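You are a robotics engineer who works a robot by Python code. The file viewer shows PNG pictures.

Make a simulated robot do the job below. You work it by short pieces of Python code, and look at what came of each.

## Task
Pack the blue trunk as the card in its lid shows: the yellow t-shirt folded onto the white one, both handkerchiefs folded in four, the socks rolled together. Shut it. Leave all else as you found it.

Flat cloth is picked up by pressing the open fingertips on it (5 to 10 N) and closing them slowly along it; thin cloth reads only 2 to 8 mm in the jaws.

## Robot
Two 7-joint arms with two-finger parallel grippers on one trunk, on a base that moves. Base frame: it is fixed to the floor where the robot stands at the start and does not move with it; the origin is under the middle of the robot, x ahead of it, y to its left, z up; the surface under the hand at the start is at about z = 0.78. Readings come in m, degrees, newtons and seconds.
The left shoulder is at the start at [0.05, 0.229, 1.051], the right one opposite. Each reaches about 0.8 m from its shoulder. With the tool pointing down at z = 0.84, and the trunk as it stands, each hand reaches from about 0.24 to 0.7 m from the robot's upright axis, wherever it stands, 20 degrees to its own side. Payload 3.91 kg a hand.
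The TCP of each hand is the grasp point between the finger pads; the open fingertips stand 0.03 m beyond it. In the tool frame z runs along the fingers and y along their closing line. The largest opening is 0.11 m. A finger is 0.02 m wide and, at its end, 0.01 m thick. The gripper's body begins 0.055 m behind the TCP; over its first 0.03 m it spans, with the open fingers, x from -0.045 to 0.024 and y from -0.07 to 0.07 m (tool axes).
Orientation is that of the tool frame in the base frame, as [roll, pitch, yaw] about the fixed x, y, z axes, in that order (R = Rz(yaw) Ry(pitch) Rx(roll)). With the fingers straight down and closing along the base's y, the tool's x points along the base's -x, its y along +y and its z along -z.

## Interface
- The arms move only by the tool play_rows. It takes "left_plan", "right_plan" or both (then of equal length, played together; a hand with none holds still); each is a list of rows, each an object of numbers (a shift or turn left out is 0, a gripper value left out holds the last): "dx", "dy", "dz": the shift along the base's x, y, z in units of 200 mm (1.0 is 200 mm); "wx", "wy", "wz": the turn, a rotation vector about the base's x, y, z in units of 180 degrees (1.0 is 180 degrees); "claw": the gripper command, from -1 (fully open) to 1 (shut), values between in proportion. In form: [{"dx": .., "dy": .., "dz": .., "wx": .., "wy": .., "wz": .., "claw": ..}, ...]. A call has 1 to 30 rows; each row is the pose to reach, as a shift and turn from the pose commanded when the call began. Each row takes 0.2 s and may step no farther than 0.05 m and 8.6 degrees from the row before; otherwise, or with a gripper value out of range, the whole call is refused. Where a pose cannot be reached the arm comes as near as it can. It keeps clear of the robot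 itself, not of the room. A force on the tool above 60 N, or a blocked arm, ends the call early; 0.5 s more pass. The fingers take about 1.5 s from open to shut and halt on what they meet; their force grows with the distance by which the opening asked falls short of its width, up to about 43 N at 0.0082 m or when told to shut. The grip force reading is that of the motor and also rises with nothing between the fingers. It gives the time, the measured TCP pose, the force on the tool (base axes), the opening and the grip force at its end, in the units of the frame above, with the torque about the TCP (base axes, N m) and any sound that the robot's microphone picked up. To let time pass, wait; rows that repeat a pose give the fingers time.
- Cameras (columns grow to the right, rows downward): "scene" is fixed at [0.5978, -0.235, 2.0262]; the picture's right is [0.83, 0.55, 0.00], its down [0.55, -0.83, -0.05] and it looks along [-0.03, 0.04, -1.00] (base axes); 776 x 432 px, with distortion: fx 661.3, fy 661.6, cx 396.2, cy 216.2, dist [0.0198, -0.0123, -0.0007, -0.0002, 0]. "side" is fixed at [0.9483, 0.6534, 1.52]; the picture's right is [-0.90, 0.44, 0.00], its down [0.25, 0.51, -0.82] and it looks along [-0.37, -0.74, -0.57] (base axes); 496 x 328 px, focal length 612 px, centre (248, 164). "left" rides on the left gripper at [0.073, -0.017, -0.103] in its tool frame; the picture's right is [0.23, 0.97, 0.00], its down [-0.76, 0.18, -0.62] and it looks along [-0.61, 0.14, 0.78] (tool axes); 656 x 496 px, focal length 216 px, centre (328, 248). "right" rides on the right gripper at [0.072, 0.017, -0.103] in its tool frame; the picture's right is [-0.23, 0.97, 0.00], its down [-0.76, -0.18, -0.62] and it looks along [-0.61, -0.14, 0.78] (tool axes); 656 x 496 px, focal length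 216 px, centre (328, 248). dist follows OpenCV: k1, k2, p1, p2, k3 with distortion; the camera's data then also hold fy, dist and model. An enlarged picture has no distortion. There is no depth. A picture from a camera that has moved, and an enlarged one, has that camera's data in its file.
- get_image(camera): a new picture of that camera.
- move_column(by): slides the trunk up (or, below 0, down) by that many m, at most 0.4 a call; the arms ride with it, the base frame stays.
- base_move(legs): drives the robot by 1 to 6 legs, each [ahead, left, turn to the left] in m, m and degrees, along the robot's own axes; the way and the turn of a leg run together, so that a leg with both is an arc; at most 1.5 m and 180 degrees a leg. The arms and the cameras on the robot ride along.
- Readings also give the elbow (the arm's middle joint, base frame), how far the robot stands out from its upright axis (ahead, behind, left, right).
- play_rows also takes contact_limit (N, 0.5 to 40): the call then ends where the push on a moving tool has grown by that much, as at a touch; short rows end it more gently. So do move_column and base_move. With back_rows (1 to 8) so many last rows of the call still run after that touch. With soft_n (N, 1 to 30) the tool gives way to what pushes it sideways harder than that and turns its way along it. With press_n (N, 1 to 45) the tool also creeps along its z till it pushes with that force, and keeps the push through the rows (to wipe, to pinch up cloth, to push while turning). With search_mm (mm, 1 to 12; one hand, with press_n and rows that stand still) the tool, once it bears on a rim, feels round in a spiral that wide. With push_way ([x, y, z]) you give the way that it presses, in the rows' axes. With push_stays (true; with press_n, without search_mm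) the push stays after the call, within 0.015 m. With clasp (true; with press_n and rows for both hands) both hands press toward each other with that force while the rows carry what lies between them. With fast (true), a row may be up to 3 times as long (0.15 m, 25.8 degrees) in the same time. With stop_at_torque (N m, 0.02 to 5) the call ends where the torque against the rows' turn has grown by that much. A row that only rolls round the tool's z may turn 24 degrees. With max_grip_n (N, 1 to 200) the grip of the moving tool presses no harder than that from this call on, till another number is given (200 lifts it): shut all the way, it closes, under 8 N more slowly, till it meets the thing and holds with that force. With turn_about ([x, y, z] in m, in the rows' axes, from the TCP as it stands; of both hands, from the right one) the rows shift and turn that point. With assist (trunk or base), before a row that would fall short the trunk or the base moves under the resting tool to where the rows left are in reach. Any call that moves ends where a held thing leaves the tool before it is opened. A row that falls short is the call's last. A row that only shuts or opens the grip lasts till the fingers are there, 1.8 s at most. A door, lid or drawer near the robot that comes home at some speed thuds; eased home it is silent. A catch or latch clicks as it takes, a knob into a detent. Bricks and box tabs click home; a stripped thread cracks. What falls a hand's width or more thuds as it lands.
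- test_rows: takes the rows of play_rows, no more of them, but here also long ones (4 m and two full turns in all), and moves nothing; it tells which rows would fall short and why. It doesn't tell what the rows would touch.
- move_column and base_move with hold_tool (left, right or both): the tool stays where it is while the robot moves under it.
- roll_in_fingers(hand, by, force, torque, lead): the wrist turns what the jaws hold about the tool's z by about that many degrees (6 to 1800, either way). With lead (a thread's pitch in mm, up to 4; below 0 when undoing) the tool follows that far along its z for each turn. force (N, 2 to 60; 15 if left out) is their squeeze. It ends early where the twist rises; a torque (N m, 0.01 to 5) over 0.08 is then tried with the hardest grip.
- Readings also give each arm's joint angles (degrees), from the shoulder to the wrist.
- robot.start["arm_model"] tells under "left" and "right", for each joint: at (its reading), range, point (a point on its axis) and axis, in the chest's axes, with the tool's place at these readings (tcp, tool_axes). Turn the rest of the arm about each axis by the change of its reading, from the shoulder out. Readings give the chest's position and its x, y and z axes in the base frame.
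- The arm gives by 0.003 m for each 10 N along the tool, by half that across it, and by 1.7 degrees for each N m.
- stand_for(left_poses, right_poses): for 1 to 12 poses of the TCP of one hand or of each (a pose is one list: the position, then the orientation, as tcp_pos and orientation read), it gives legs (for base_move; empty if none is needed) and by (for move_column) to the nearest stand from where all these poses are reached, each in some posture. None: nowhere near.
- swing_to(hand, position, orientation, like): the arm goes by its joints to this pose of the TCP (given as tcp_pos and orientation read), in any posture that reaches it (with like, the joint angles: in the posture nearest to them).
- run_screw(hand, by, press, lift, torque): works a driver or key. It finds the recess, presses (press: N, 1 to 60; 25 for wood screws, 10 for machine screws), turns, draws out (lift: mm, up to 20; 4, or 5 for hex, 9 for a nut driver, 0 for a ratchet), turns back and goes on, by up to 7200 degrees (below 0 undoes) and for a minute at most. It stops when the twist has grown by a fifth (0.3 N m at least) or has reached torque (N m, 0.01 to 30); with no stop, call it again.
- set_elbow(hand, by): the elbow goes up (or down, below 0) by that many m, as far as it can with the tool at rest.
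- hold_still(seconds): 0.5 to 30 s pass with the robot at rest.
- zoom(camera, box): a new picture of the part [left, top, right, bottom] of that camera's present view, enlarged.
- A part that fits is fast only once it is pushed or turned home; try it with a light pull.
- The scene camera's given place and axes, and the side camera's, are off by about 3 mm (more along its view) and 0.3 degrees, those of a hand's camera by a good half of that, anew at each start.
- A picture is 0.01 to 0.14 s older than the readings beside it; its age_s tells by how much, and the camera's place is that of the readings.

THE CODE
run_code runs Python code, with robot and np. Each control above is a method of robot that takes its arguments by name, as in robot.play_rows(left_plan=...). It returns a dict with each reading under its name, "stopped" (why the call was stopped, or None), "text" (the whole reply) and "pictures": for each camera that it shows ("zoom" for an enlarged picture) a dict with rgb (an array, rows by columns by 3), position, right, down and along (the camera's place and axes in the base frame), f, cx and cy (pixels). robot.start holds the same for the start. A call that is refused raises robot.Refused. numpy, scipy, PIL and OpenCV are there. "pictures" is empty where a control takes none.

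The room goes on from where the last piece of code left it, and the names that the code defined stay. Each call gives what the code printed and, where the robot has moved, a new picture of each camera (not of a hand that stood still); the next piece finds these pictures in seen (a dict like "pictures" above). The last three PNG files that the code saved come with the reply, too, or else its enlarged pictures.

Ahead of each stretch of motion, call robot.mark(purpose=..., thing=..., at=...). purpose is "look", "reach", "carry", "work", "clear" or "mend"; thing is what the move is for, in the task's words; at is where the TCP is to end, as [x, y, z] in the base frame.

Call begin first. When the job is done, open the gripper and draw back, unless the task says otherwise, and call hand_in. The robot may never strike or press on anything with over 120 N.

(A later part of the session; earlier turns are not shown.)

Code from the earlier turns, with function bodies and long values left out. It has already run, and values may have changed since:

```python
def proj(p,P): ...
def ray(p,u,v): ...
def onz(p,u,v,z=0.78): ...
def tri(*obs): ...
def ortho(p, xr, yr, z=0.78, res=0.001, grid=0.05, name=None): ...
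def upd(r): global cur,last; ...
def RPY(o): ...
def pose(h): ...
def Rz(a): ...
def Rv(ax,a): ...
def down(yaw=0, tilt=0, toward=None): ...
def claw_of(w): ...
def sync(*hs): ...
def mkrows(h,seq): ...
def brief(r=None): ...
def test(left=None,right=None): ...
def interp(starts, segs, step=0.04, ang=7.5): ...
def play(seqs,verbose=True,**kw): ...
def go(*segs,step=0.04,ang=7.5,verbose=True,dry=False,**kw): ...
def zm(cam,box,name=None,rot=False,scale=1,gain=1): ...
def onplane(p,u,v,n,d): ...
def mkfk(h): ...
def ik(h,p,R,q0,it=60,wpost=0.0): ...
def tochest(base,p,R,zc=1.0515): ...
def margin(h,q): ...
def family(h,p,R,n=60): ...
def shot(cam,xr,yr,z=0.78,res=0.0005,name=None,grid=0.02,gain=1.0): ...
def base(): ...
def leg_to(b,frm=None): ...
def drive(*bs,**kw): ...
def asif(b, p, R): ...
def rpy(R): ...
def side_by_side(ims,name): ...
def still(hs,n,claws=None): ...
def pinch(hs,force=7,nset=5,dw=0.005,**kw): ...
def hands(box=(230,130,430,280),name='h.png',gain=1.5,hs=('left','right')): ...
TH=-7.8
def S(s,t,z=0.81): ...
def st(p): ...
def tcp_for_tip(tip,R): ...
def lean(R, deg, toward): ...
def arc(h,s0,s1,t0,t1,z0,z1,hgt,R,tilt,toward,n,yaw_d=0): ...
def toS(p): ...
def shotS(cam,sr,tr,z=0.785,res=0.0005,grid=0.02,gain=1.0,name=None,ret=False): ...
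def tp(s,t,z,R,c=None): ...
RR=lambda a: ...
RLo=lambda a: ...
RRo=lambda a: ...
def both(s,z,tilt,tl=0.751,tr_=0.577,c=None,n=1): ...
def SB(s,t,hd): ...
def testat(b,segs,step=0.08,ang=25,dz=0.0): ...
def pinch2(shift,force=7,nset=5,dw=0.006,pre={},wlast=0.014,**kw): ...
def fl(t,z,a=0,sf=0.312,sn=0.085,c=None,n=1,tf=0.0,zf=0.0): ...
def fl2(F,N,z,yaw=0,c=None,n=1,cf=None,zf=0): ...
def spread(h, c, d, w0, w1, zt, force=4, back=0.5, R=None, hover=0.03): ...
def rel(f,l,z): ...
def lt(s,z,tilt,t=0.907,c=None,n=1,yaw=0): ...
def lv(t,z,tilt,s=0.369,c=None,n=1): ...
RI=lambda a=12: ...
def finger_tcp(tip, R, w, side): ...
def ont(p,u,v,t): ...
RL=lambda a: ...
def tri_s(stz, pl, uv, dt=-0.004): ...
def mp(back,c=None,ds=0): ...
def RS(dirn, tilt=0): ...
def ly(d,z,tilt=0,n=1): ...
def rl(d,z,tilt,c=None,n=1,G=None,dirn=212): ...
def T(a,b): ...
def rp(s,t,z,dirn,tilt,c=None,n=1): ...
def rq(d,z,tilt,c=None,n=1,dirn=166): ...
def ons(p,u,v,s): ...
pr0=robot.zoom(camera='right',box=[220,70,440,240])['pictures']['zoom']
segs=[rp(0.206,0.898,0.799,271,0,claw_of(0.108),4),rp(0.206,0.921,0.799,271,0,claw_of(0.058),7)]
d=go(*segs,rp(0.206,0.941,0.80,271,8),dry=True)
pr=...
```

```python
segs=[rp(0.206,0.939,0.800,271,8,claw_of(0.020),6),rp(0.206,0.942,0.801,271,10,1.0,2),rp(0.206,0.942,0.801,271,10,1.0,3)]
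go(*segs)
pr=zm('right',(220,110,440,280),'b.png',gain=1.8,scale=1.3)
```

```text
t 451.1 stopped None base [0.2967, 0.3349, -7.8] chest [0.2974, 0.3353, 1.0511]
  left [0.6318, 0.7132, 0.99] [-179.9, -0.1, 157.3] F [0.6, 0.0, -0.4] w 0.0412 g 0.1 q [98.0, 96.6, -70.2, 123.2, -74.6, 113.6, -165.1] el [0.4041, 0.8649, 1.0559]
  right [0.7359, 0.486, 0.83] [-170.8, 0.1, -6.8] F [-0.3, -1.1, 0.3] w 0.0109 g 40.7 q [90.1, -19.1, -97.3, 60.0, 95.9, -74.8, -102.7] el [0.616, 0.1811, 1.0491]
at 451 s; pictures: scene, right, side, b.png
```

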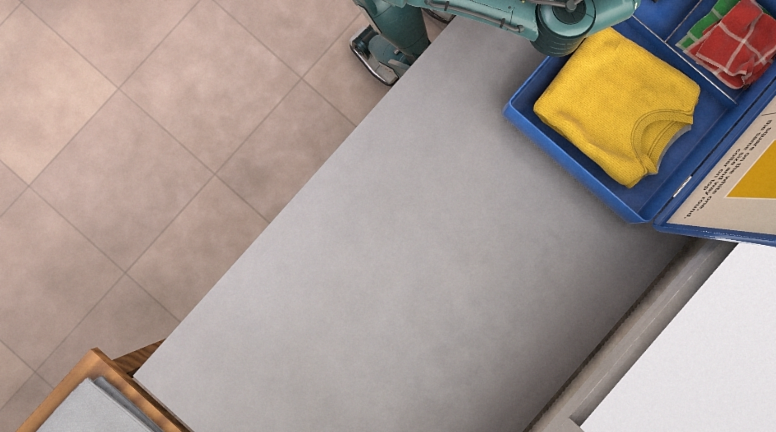

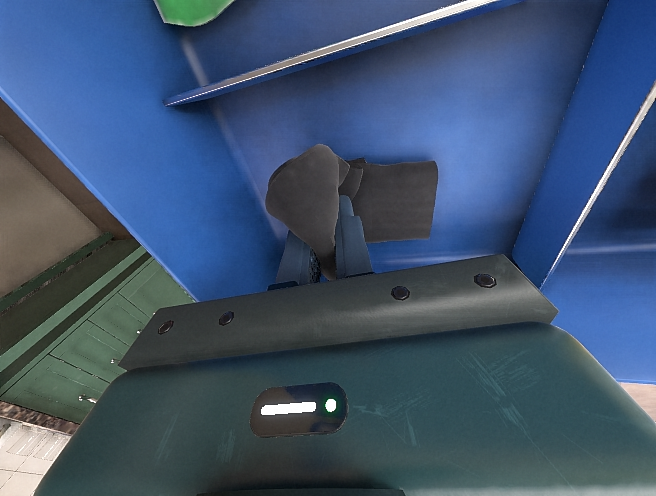

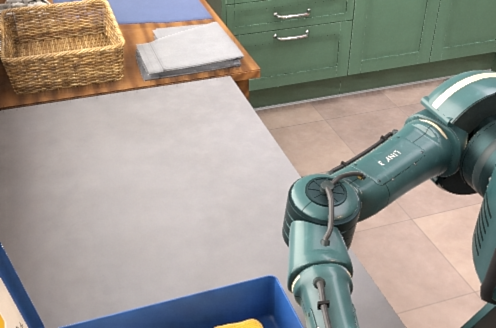

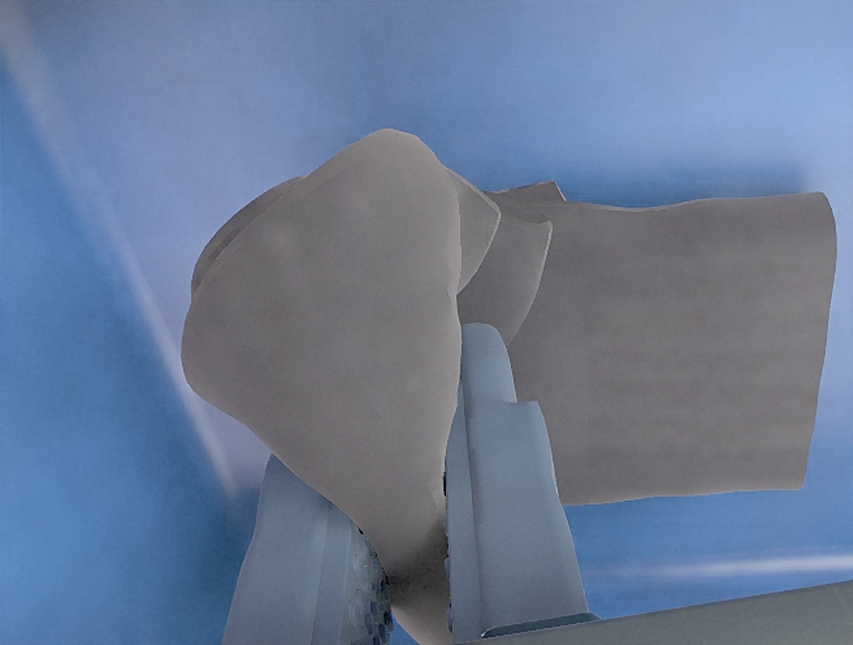

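```python
def ft(t,z,tilt,w,n=1,s=0.207,dirn=270):
    # pose from the middle of the front (lower) fingertip
    a=np.radians(tilt);h=w/2+0.005
    return rp(s,t+h*np.cos(a),z+h*np.sin(a),dirn,tilt,claw_of(w) if w>0.012 else 1.0,n)
segs=[ft(0.938,0.803,28,0.011,3),ft(0.936,0.800,48,0.011,3)]
seg2=[ft(0.934,0.800,48,0.058,8)]
seg3=[ft(0.905,0.802,42,0.062,4),ft(0.875,0.803,28,0.066,4),ft(0.858,0.803,14,0.064,3)]
d=go(*segs,*seg2,*seg3,dry=True);print(d)
if 'every row' in d[1]:
    robot.mark(purpose='work',thing='socks roll, last turn',at=[float(x) for x in segs[-1]['right'][0]])
    go(*segs,*seg2)
    pr=zm('right',(220,110,440,280),'b.png',gain=1.9,scale=1.3)
```

```text
(25, 'every row is in reach')
t 454.9 stopped None base [0.2967, 0.3349, -7.8] chest [0.2974, 0.335, 1.0538]
  left [0.6317, 0.7132, 0.9899] [-179.9, -0.2, 157.3] F [0.4, 0.0, -0.4] w 0.0412 g 0.0 q [97.7, 96.9, -70.5, 123.4, -74.8, 113.1, -165.3] el [0.4029, 0.865, 1.058]
  right [0.7366, 0.4829, 0.8445] [-132.5, 0.2, -7.8] F [-0.3, -0.8, 0.3] w 0.0577 g 0.0 q [77.0, 3.3, -89.4, 84.9, 86.6, -42.0, -102.8] el [0.615, 0.0622, 0.984]
at 455 s; pictures: scene, right, side, b.png
```

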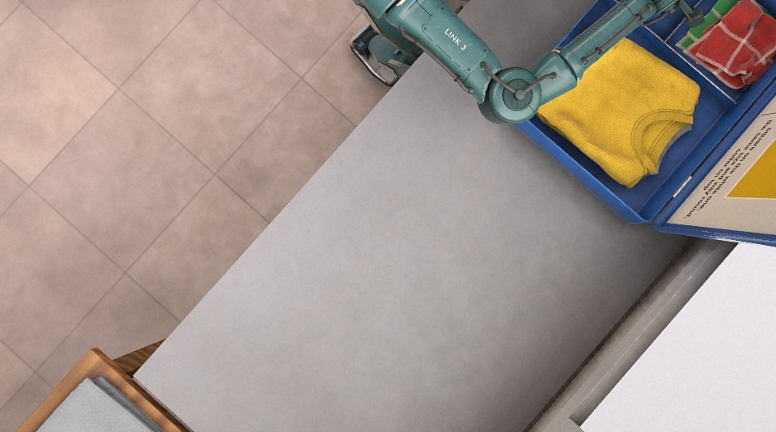

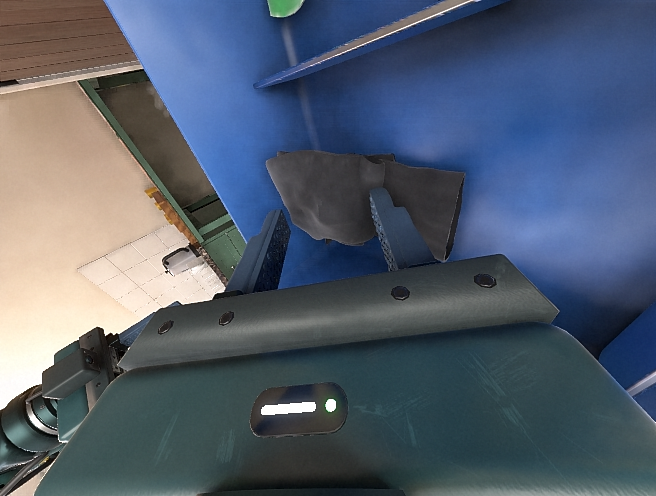

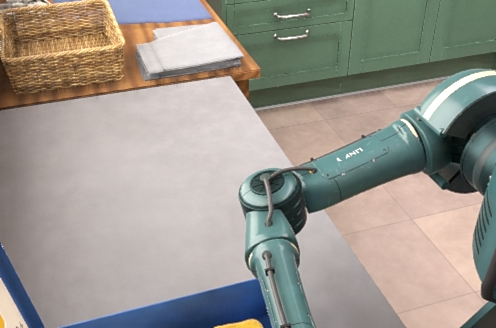

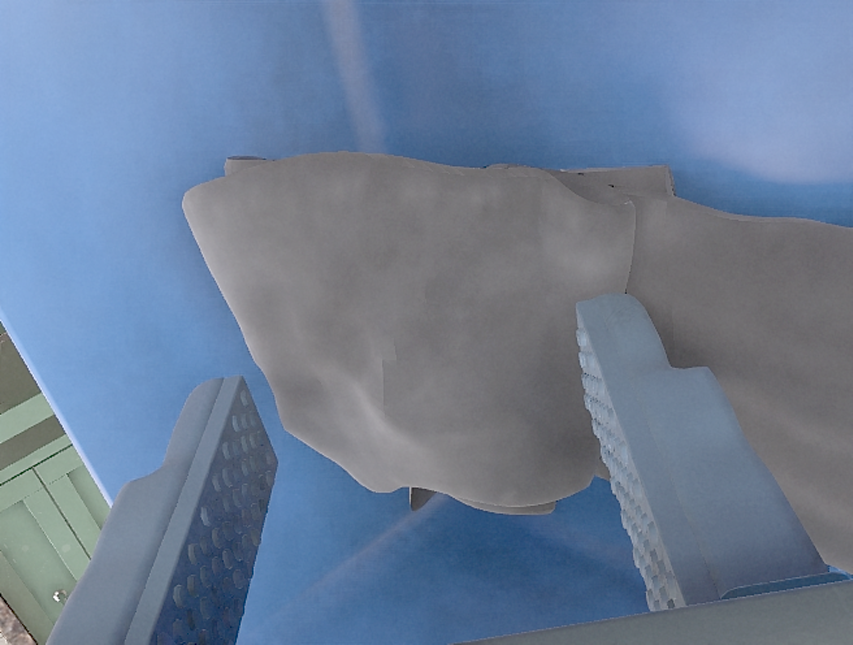

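```python
robot.mark(purpose='mend',thing='socks roll, take it again',at=[float(x) for x in S(0.207,0.94,0.83)])
r=go(ft(0.931,0.789,48,0.058,4),contact_limit=1.5)
p,R=pose('right');tipf=p+R.apply([0,0,0.03])
a=np.radians(48);zf=tipf[2]-0.034*np.sin(a);tf=st(tipf)[1]-0.034*np.cos(a);print(tf,zf)
zc=zf-0.005*np.sin(a)
def fd(t,tilt,w,n,dz=0): return ft(t,zc+0.005*np.sin(np.radians(tilt))+dz,tilt,w,n)
segs=[fd(0.897,36,0.075,4),fd(0.896,20,0.08,3,0.002),ft(0.896,0.7975,3,0.076,3)]
d=go(*segs,dry=True);print(d)
if 'every row' in d[1] and zf<0.798:
    go(*segs)
    pr=zm('right',(200,110,460,290),'b.png',gain=1.9,scale=1.3)
    shotS('right',(0.14,0.30),(0.80,1.0),z=0.80,res=0.00025,grid=0.01,gain=1.7,name='c.png')
```

```text
STOPPED stopped in row 3 (right hand): the force on the tool changed by as much as was asked; the commanded pose now lies on the row's line, as far along as the tool got
t 456.1 stopped stopped in row 3 (right hand): the force on the tool changed by as much as was asked; the commanded pose now lies on the row's line, as far along as the tool got base [0.2967, 0.3349, -7.8] chest [0.2973, 0.335, 1.0534]
  left [0.6317, 0.7132, 0.99] [-179.9, -0.1, 157.3] F [0.3, -0.1, -0.5] w 0.0412 g 0.1 q [97.8, 96.8, -70.4, 123.3, -74.8, 113.2, -165.3] el [0.4029, 0.865, 1.058]
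  right [0.7363, 0.4831, 0.8411] [-132.5, 0.1, -7.8] F [-0.3, -1.0, 1.5] w 0.0577 g 0.0 q [77.5, 3.3, -90.6, 84.8, 87.2, -40.8, -102.7] el [0.616, 0.0622, 0.9862]
0.9320717306958312 0.7955654005747728
(10, 'every row is in reach')
t 458.6 stopped None base [0.2967, 0.3349, -7.8] chest [0.2975, 0.3349, 1.0571]
  left [0.6319, 0.713, 0.9897] [-179.9, -0.2, 157.2] F [0.3, -0.1, -0.1] w 0.0412 g 0.1 q [97.4, 97.2, -70.9, 123.7, -75.2, 112.4, -165.5] el [0.401, 0.8652, 1.0609]
  right [0.7381, 0.4867, 0.8294] [-176.3, 0.1, -7.6] F [-0.4, -0.6, 0.1] w 0.0756 g 0.0 q [87.3, -23.5, -94.8, 52.8, 91.3, -81.9, -104.1] el [0.608, 0.2041, 1.0419]
at 459 s; pictures: scene, right, side, b.png, c.png
```

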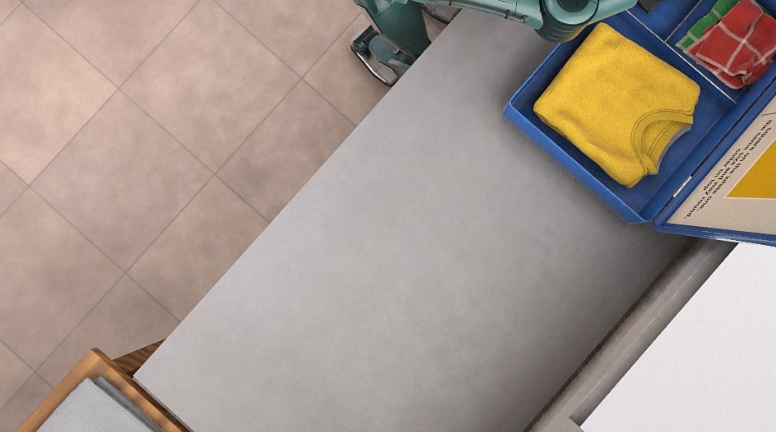

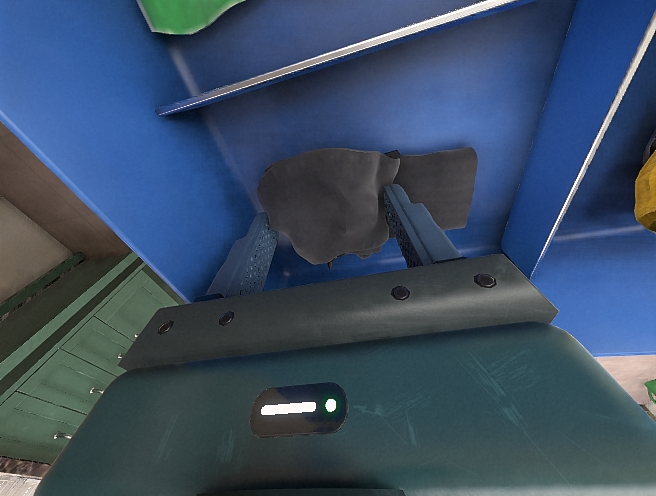

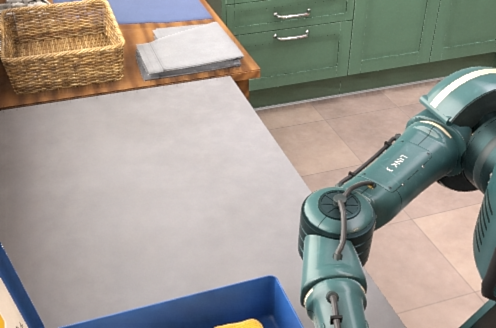

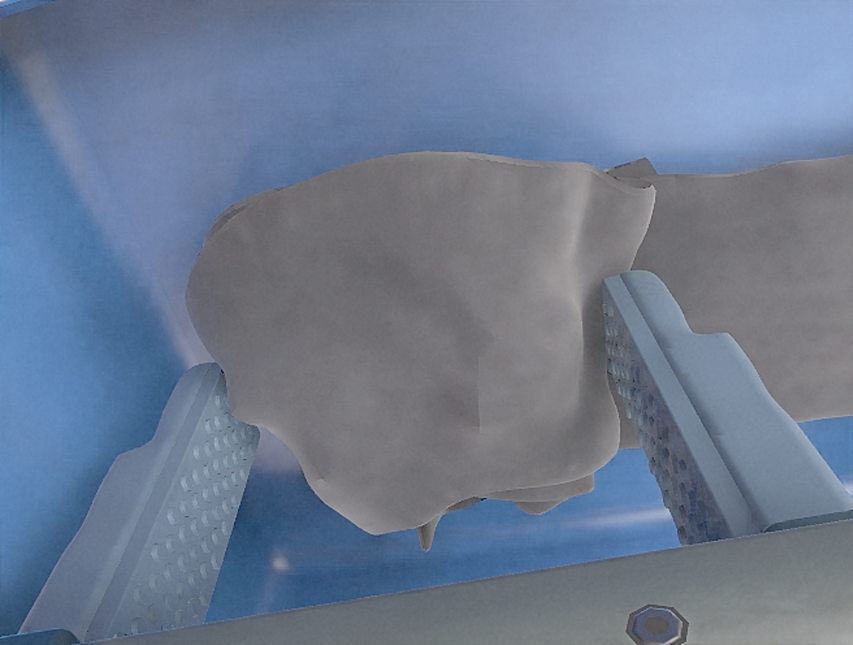

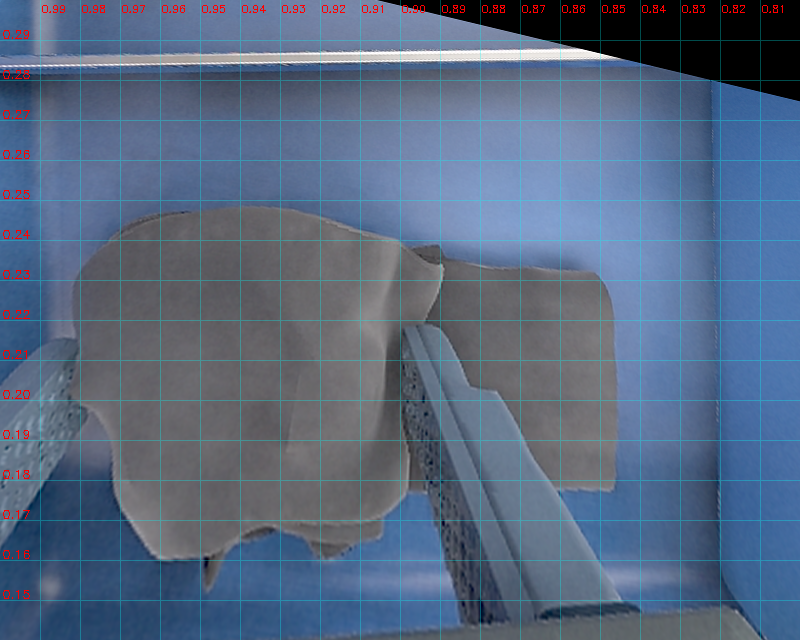

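```python
segs=[rp(0.207,0.943,0.7985,270,6,claw_of(0.045),5),rp(0.207,0.950,0.799,270,13,claw_of(0.020),4),rp(0.207,0.951,0.800,270,14,1.0,2),rp(0.207,0.951,0.800,270,14,1.0,3)]
seg2=[rp(0.207,0.935,0.87,270,12,1.0),rp(0.185,0.90,0.99,235,4),rp(0.122,0.89,0.99,180,-5),rp(0.124,0.89,0.925,180,-8)]
seg3=[rp(0.150,0.892,0.897,180,-10,n=2),rp(0.176,0.895,0.882,180,-12,n=2),rp(0.176,0.897,0.845,180,-12,n=3),rp(0.172,0.897,0.801,180,-12,n=4)]
print(go(*segs,dry=True))
d=go(*segs,*seg2,*seg3,rp(0.21,0.897,0.80,180,-6),rp(0.21,0.897,0.90,180,-6),dry=True,step=0.06,ang=12);print(d)
if 'every row' in d[1]:
    go(*segs)
    pr=zm('right',(200,110,460,290),'b.png',gain=1.9,scale=1.3)
```

```text
(14, 'every row is in reach')
(40, 'every row is in reach')
t 461.6 stopped None base [0.2967, 0.3349, -7.8] chest [0.2975, 0.335, 1.057]
  left [0.6317, 0.7133, 0.9899] [-179.9, -0.2, 157.3] F [0.2, -0.1, -0.2] w 0.0412 g 0.0 q [97.5, 97.2, -70.9, 123.7, -75.2, 112.5, -165.5] el [0.401, 0.8652, 1.0609]
  right [0.7384, 0.493, 0.8293] [-165.4, 0.0, -7.8] F [0.0, -1.0, 0.5] w 0.0109 g 40.1 q [84.8, -16.7, -92.2, 62.5, 88.8, -72.7, -101.4] el [0.6169, 0.1681, 1.0301]
at 462 s; pictures: scene, right, side, b.png
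```

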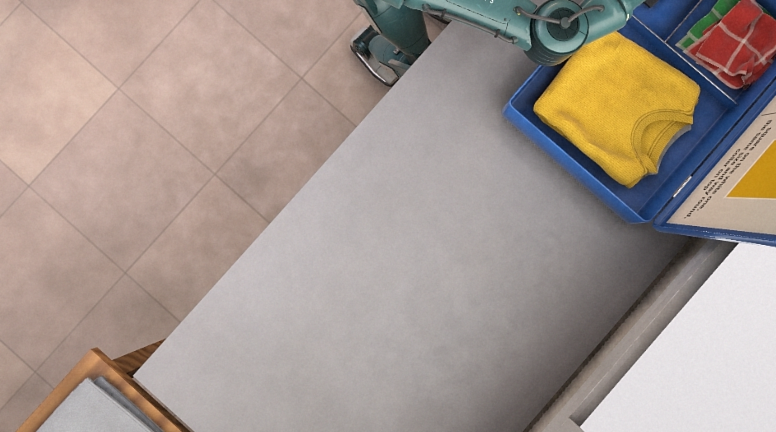

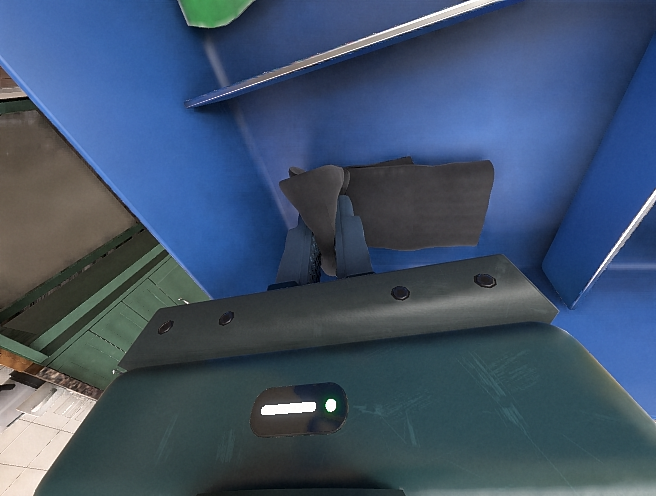

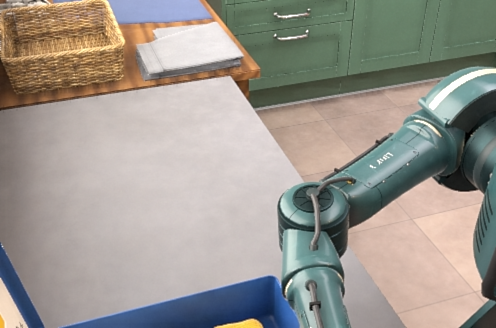

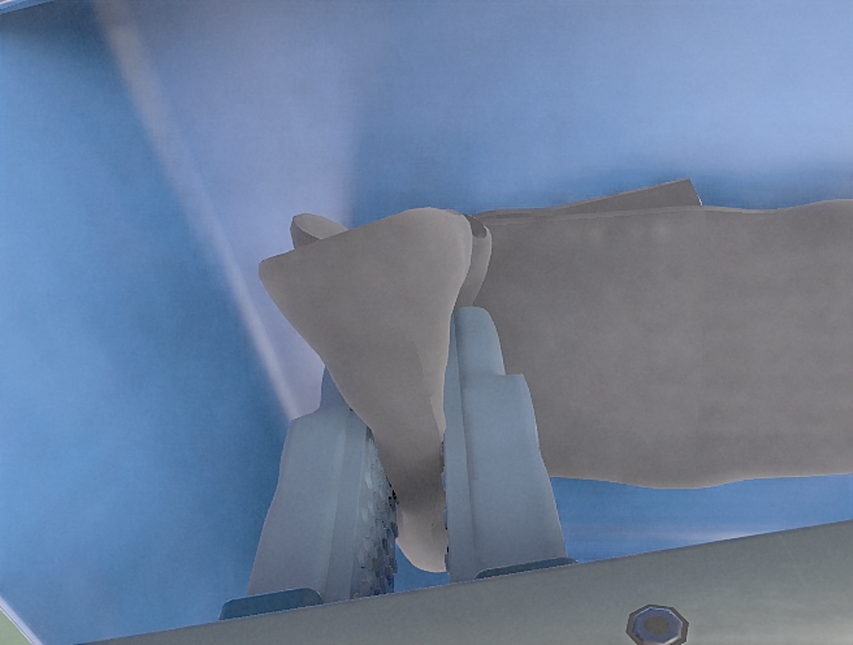

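```python
seg2=[rp(0.207,0.925,0.87,270,12,1.0),rp(0.19,0.90,1.01,235,4),rp(0.122,0.89,1.01,180,-5),rp(0.124,0.89,0.935,180,-8)]
seg3=[rp(0.150,0.892,0.900,180,-10,n=2),rp(0.178,0.895,0.885,180,-12,n=2),rp(0.180,0.897,0.845,180,-12,n=3),rp(0.178,0.897,0.803,180,-12,n=4)]
d=go(*seg2,*seg3,dry=True);print(d)
if 'every row' in d[1]:
    robot.mark(purpose='carry',thing='socks roll, against the front wall',at=[float(x) for x in seg3[-1]['right'][0]])
    go(*seg2,*seg3)
    pr=zm('right',(220,100,500,300),'b.png',gain=1.9,scale=1.3)
    zm('left',(0,130,260,330),'a.png',gain=1.5,scale=1.2)
```

```text
(28, 'every row is in reach')
t 467.7 stopped None base [0.2967, 0.3349, -7.8] chest [0.2974, 0.3352, 1.0518]
  left [0.6318, 0.7132, 0.99] [-179.9, -0.1, 157.3] F [0.4, -0.1, -0.4] w 0.0412 g 0.1 q [97.9, 96.7, -70.2, 123.2, -74.6, 113.5, -165.2] el [0.4039, 0.8649, 1.0562]
  right [0.7099, 0.4496, 0.8326] [168.8, -0.1, -97.7] F [0.2, -1.1, 0.8] w 0.0104 g 37.5 q [90.0, -18.1, -97.1, 58.1, 104.7, -86.9, -15.0] el [0.6171, 0.1761, 1.0489]
at 468 s; pictures: scene, right, side, b.png, a.png
```

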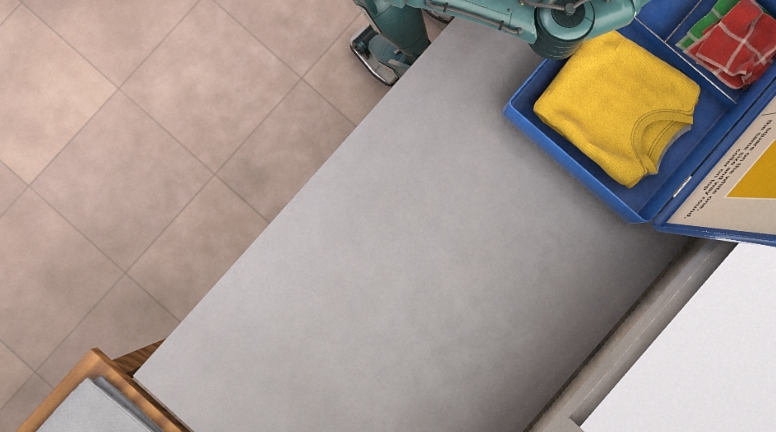

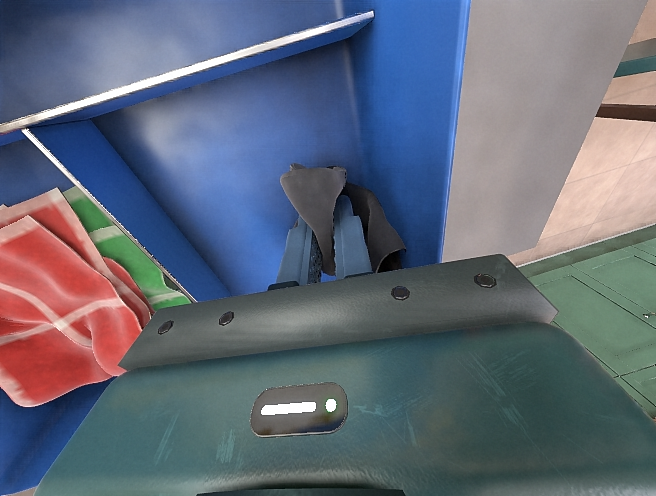

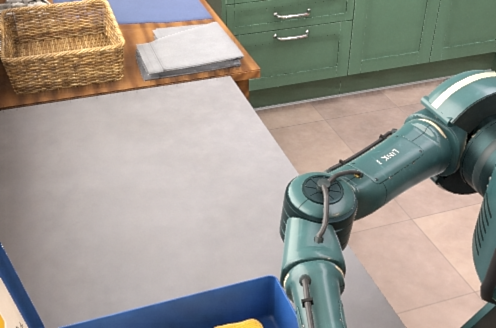

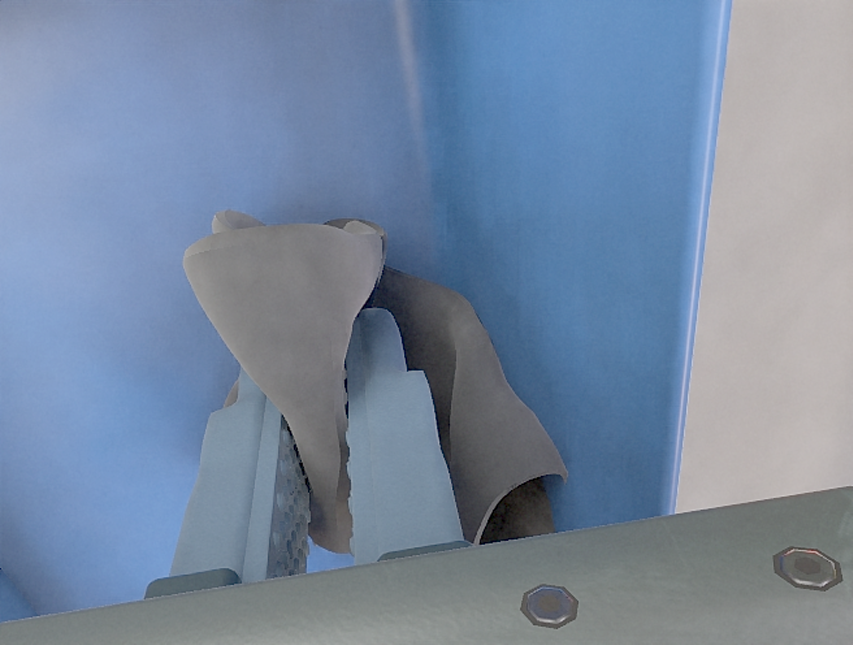

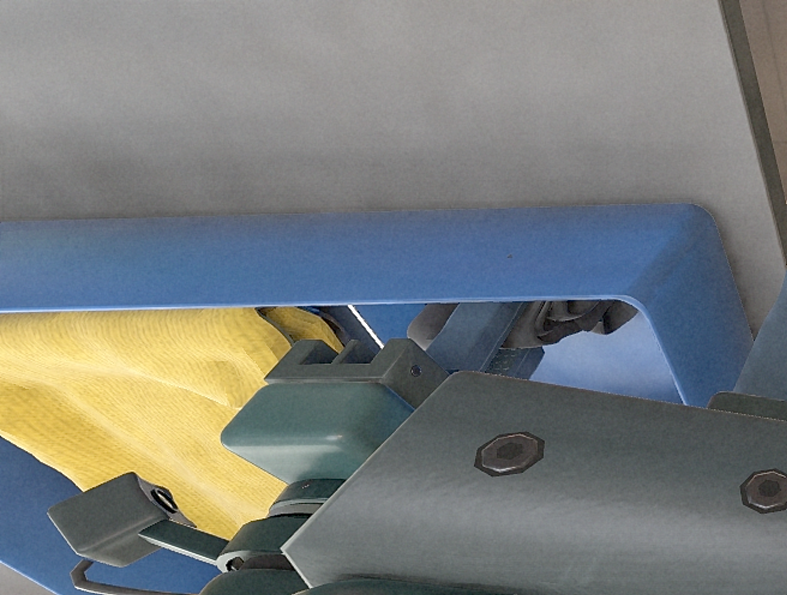

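```python
def fs(s,z,tilt,w,n=1,t=0.897):
    a=np.radians(tilt);h=w/2+0.005
    return rp(s+h*np.cos(a),t,z+h*np.sin(a),180,tilt,claw_of(w),n)
segs=[fs(0.167,0.805,-10,0.04,5),fs(0.167,0.808,-8,0.085,5),fs(0.171,0.85,-8,0.085,5),fs(0.172,0.90,-4,0.085,2)]
d=go(*segs,dry=True);print(d)
if 'every row' in d[1]:
    robot.mark(purpose='clear',thing='socks roll',at=[float(x) for x in segs[-1]['right'][0]])
    go(*segs[:2])
    pr0=zm('right',(200,100,480,300),'a.png',gain=1.9,scale=1.3)
    go(*segs[2:])
    pr=zm('right',(220,70,480,260),'b.png',gain=1.9,scale=1.3)
    shotS('right',(0.12,0.30),(0.80,1.0),z=0.805,res=0.00025,grid=0.01,gain=1.7,name='c.png')
```

```text
(17, 'every row is in reach')
t 470.2 stopped None base [0.2967, 0.3349, -7.8] chest [0.2974, 0.3352, 1.0517]
  left [0.6318, 0.7132, 0.9899] [-179.9, -0.1, 157.3] F [0.5, -0.2, -0.5] w 0.0412 g 0.0 q [97.9, 96.7, -70.2, 123.2, -74.6, 113.5, -165.2] el [0.4039, 0.8649, 1.0562]
  right [0.7431, 0.4452, 0.8315] [172.4, 0.0, -97.5] F [-0.2, -0.8, -0.1] w 0.0854 g 0.1 q [90.0, -20.0, -97.6, 51.2, 101.9, -86.7, -20.1] el [0.6138, 0.1849, 1.049]
t 472.0 stopped None base [0.2967, 0.3349, -7.8] chest [0.2976, 0.3351, 1.0542]
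  left [0.6318, 0.7132, 0.9899] [-179.9, -0.2, 157.3] F [0.3, -0.4, -0.1] w 0.0412 g 0.1 q [97.7, 96.9, -70.5, 123.4, -74.9, 113.0, -165.3] el [0.403, 0.8648, 1.0581]
  right [0.7462, 0.4448, 0.9271] [176.7, 0.1, -97.7] F [0.2, -0.9, 0.4] w 0.0854 g 0.3 q [100.4, -18.9, -92.0, 53.9, 104.3, -92.4, -17.4] el [0.611, 0.18, 1.105]
at 472 s; pictures: scene, right, side, a.png, b.png, c.png
```

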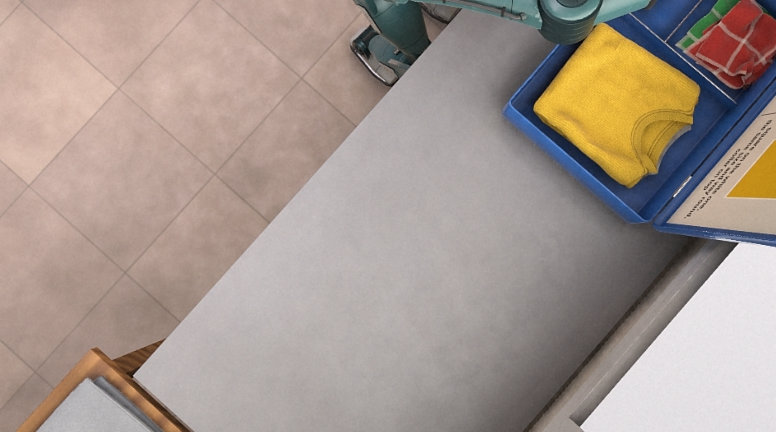

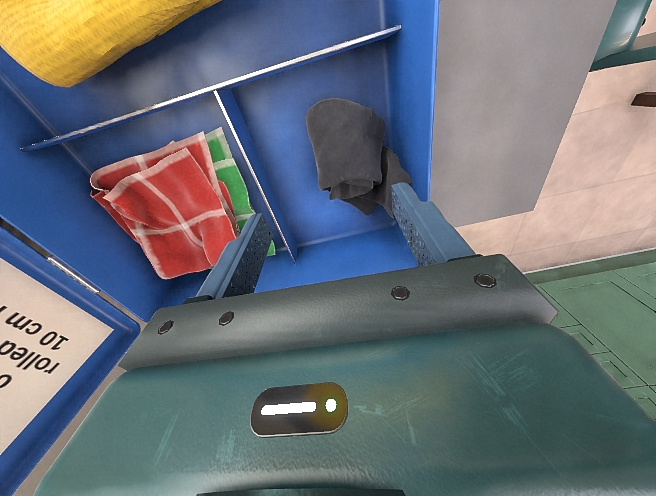

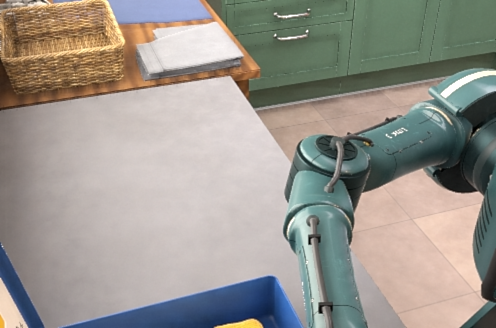

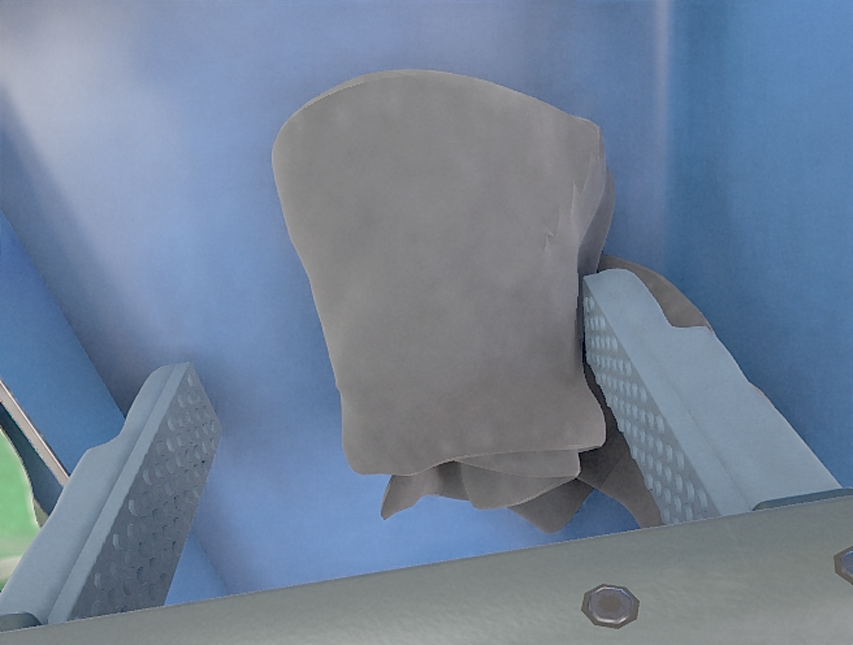

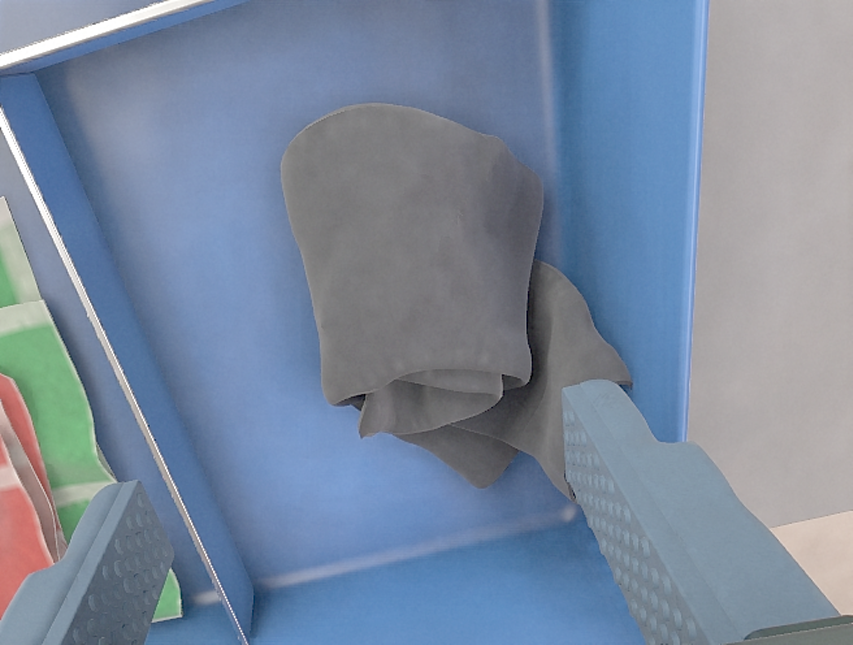

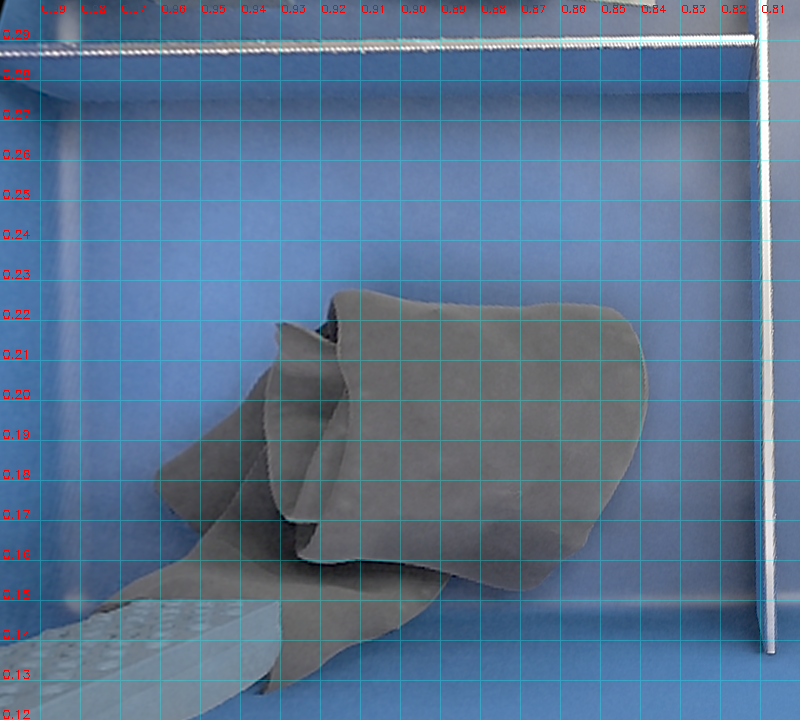

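```python
segs=[rp(0.192,0.832,0.86,180,0,claw_of(0.028),3),rp(0.192,0.829,0.795,180,0,None,4)]
seg2=[rp(0.188,0.908,0.795,180,0,None,10)]
d=go(*segs,*seg2,dry=True);print(d)
if 'every row' in d[1]:
    robot.mark(purpose='work',thing='socks roll, square it in the corner',at=[float(x) for x in seg2[-1]['right'][0]])
    go(segs[0],verbose=False)
    r=go(segs[1],contact_limit=4)
    if not r['stopped']:
        go(*seg2)
    pr=zm('right',(200,120,480,310),'b.png',gain=1.9,scale=1.3)
    zm('left',(60,170,260,290),'a.png',gain=1.7,scale=1.2)
```

```text
(17, 'every row is in reach')
t 476.1 stopped None base [0.2967, 0.3349, -7.8] chest [0.2973, 0.335, 1.0568]
  left [0.6318, 0.7132, 0.9899] [-179.9, -0.2, 157.2] F [0.5, -0.3, -0.1] w 0.0412 g 0.0 q [97.5, 97.1, -70.8, 123.6, -75.1, 112.5, -165.4] el [0.401, 0.865, 1.0608]
  right [0.7083, 0.3821, 0.8251] [-179.5, 0.1, -97.8] F [0.1, -0.7, 0.1] w 0.028 g 0.1 q [93.4, -3.7, -101.4, 83.0, 94.4, -78.8, -4.2] el [0.6261, 0.098, 1.0713]
t 478.4 stopped None base [0.2967, 0.3349, -7.8] chest [0.2973, 0.335, 1.0573]
  left [0.6318, 0.7132, 0.9901] [-179.9, -0.1, 157.2] F [0.6, -0.4, -0.4] w 0.0412 g 0.0 q [97.4, 97.2, -70.9, 123.7, -75.2, 112.5, -165.5] el [0.401, 0.865, 1.0608]
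  right [0.7153, 0.4606, 0.8247] [-179.5, 0.0, -97.7] F [0.1, -0.8, -0.1] w 0.028 g 0.1 q [91.6, -19.1, -100.6, 64.1, 95.8, -80.5, -7.6] el [0.6159, 0.1799, 1.061]
at 478 s; pictures: scene, right, side, b.png, a.png
```

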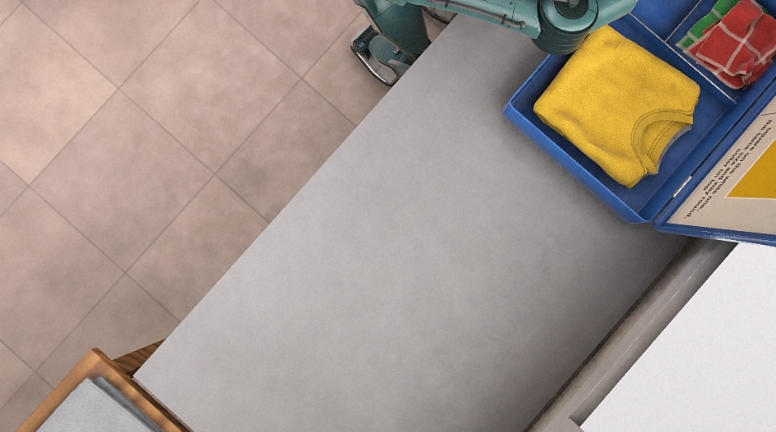

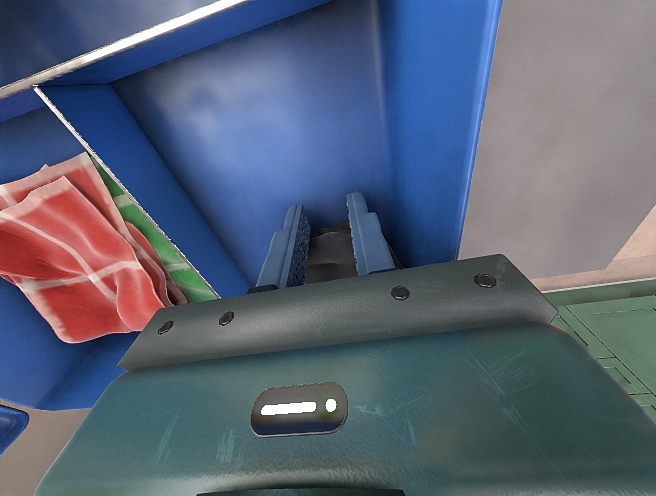

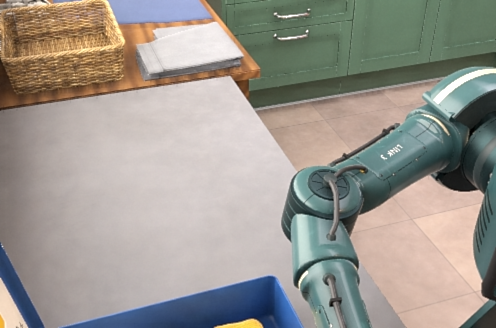

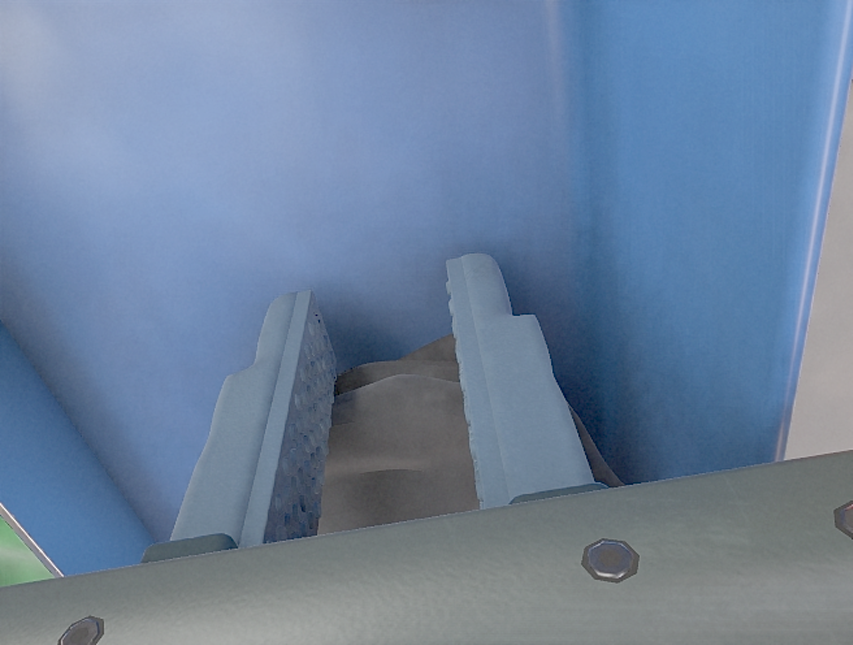

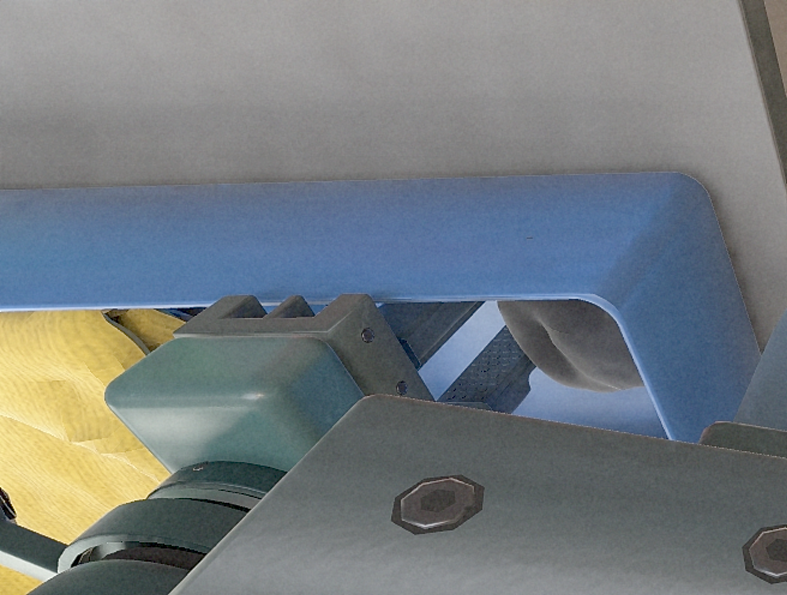

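```python
Rv2=lean(RS(180),16,TH+90)
segs=[rp(0.189,0.893,0.803,180,0,None,2),{'right':tp(0.20,0.905,0.89,Rv2,claw_of(0.09))}]
d=go(*segs,dry=True);print(d)
robot.mark(purpose='clear',thing='socks roll',at=[float(x) for x in segs[-1]['right'][0]])
go(*segs)
pr=zm('right',(230,90,450,260),'b.png',gain=1.9,scale=1.3)
shotS('right',(0.12,0.28),(0.86,1.04),z=0.805,res=0.00025,grid=0.01,gain=1.7,name='c.png')
```

```text
(5, 'every row is in reach')
t 480.5 stopped None base [0.2967, 0.3349, -7.8] chest [0.2976, 0.335, 1.0543]
  left [0.6317, 0.7132, 0.9899] [-179.9, -0.2, 157.3] F [0.7, -0.2, -0.4] w 0.0412 g 0.0 q [97.7, 96.9, -70.5, 123.4, -74.9, 113.0, -165.3] el [0.403, 0.8649, 1.0581]
  right [0.7255, 0.4475, 0.9179] [-179.6, 16.0, -97.9] F [0.1, -0.7, 0.2] w 0.0896 g 0.0 q [97.2, -5.9, -89.8, 77.7, 98.6, -75.1, -6.6] el [0.623, 0.1099, 1.093]
at 481 s; pictures: scene, right, side, b.png, c.png
```

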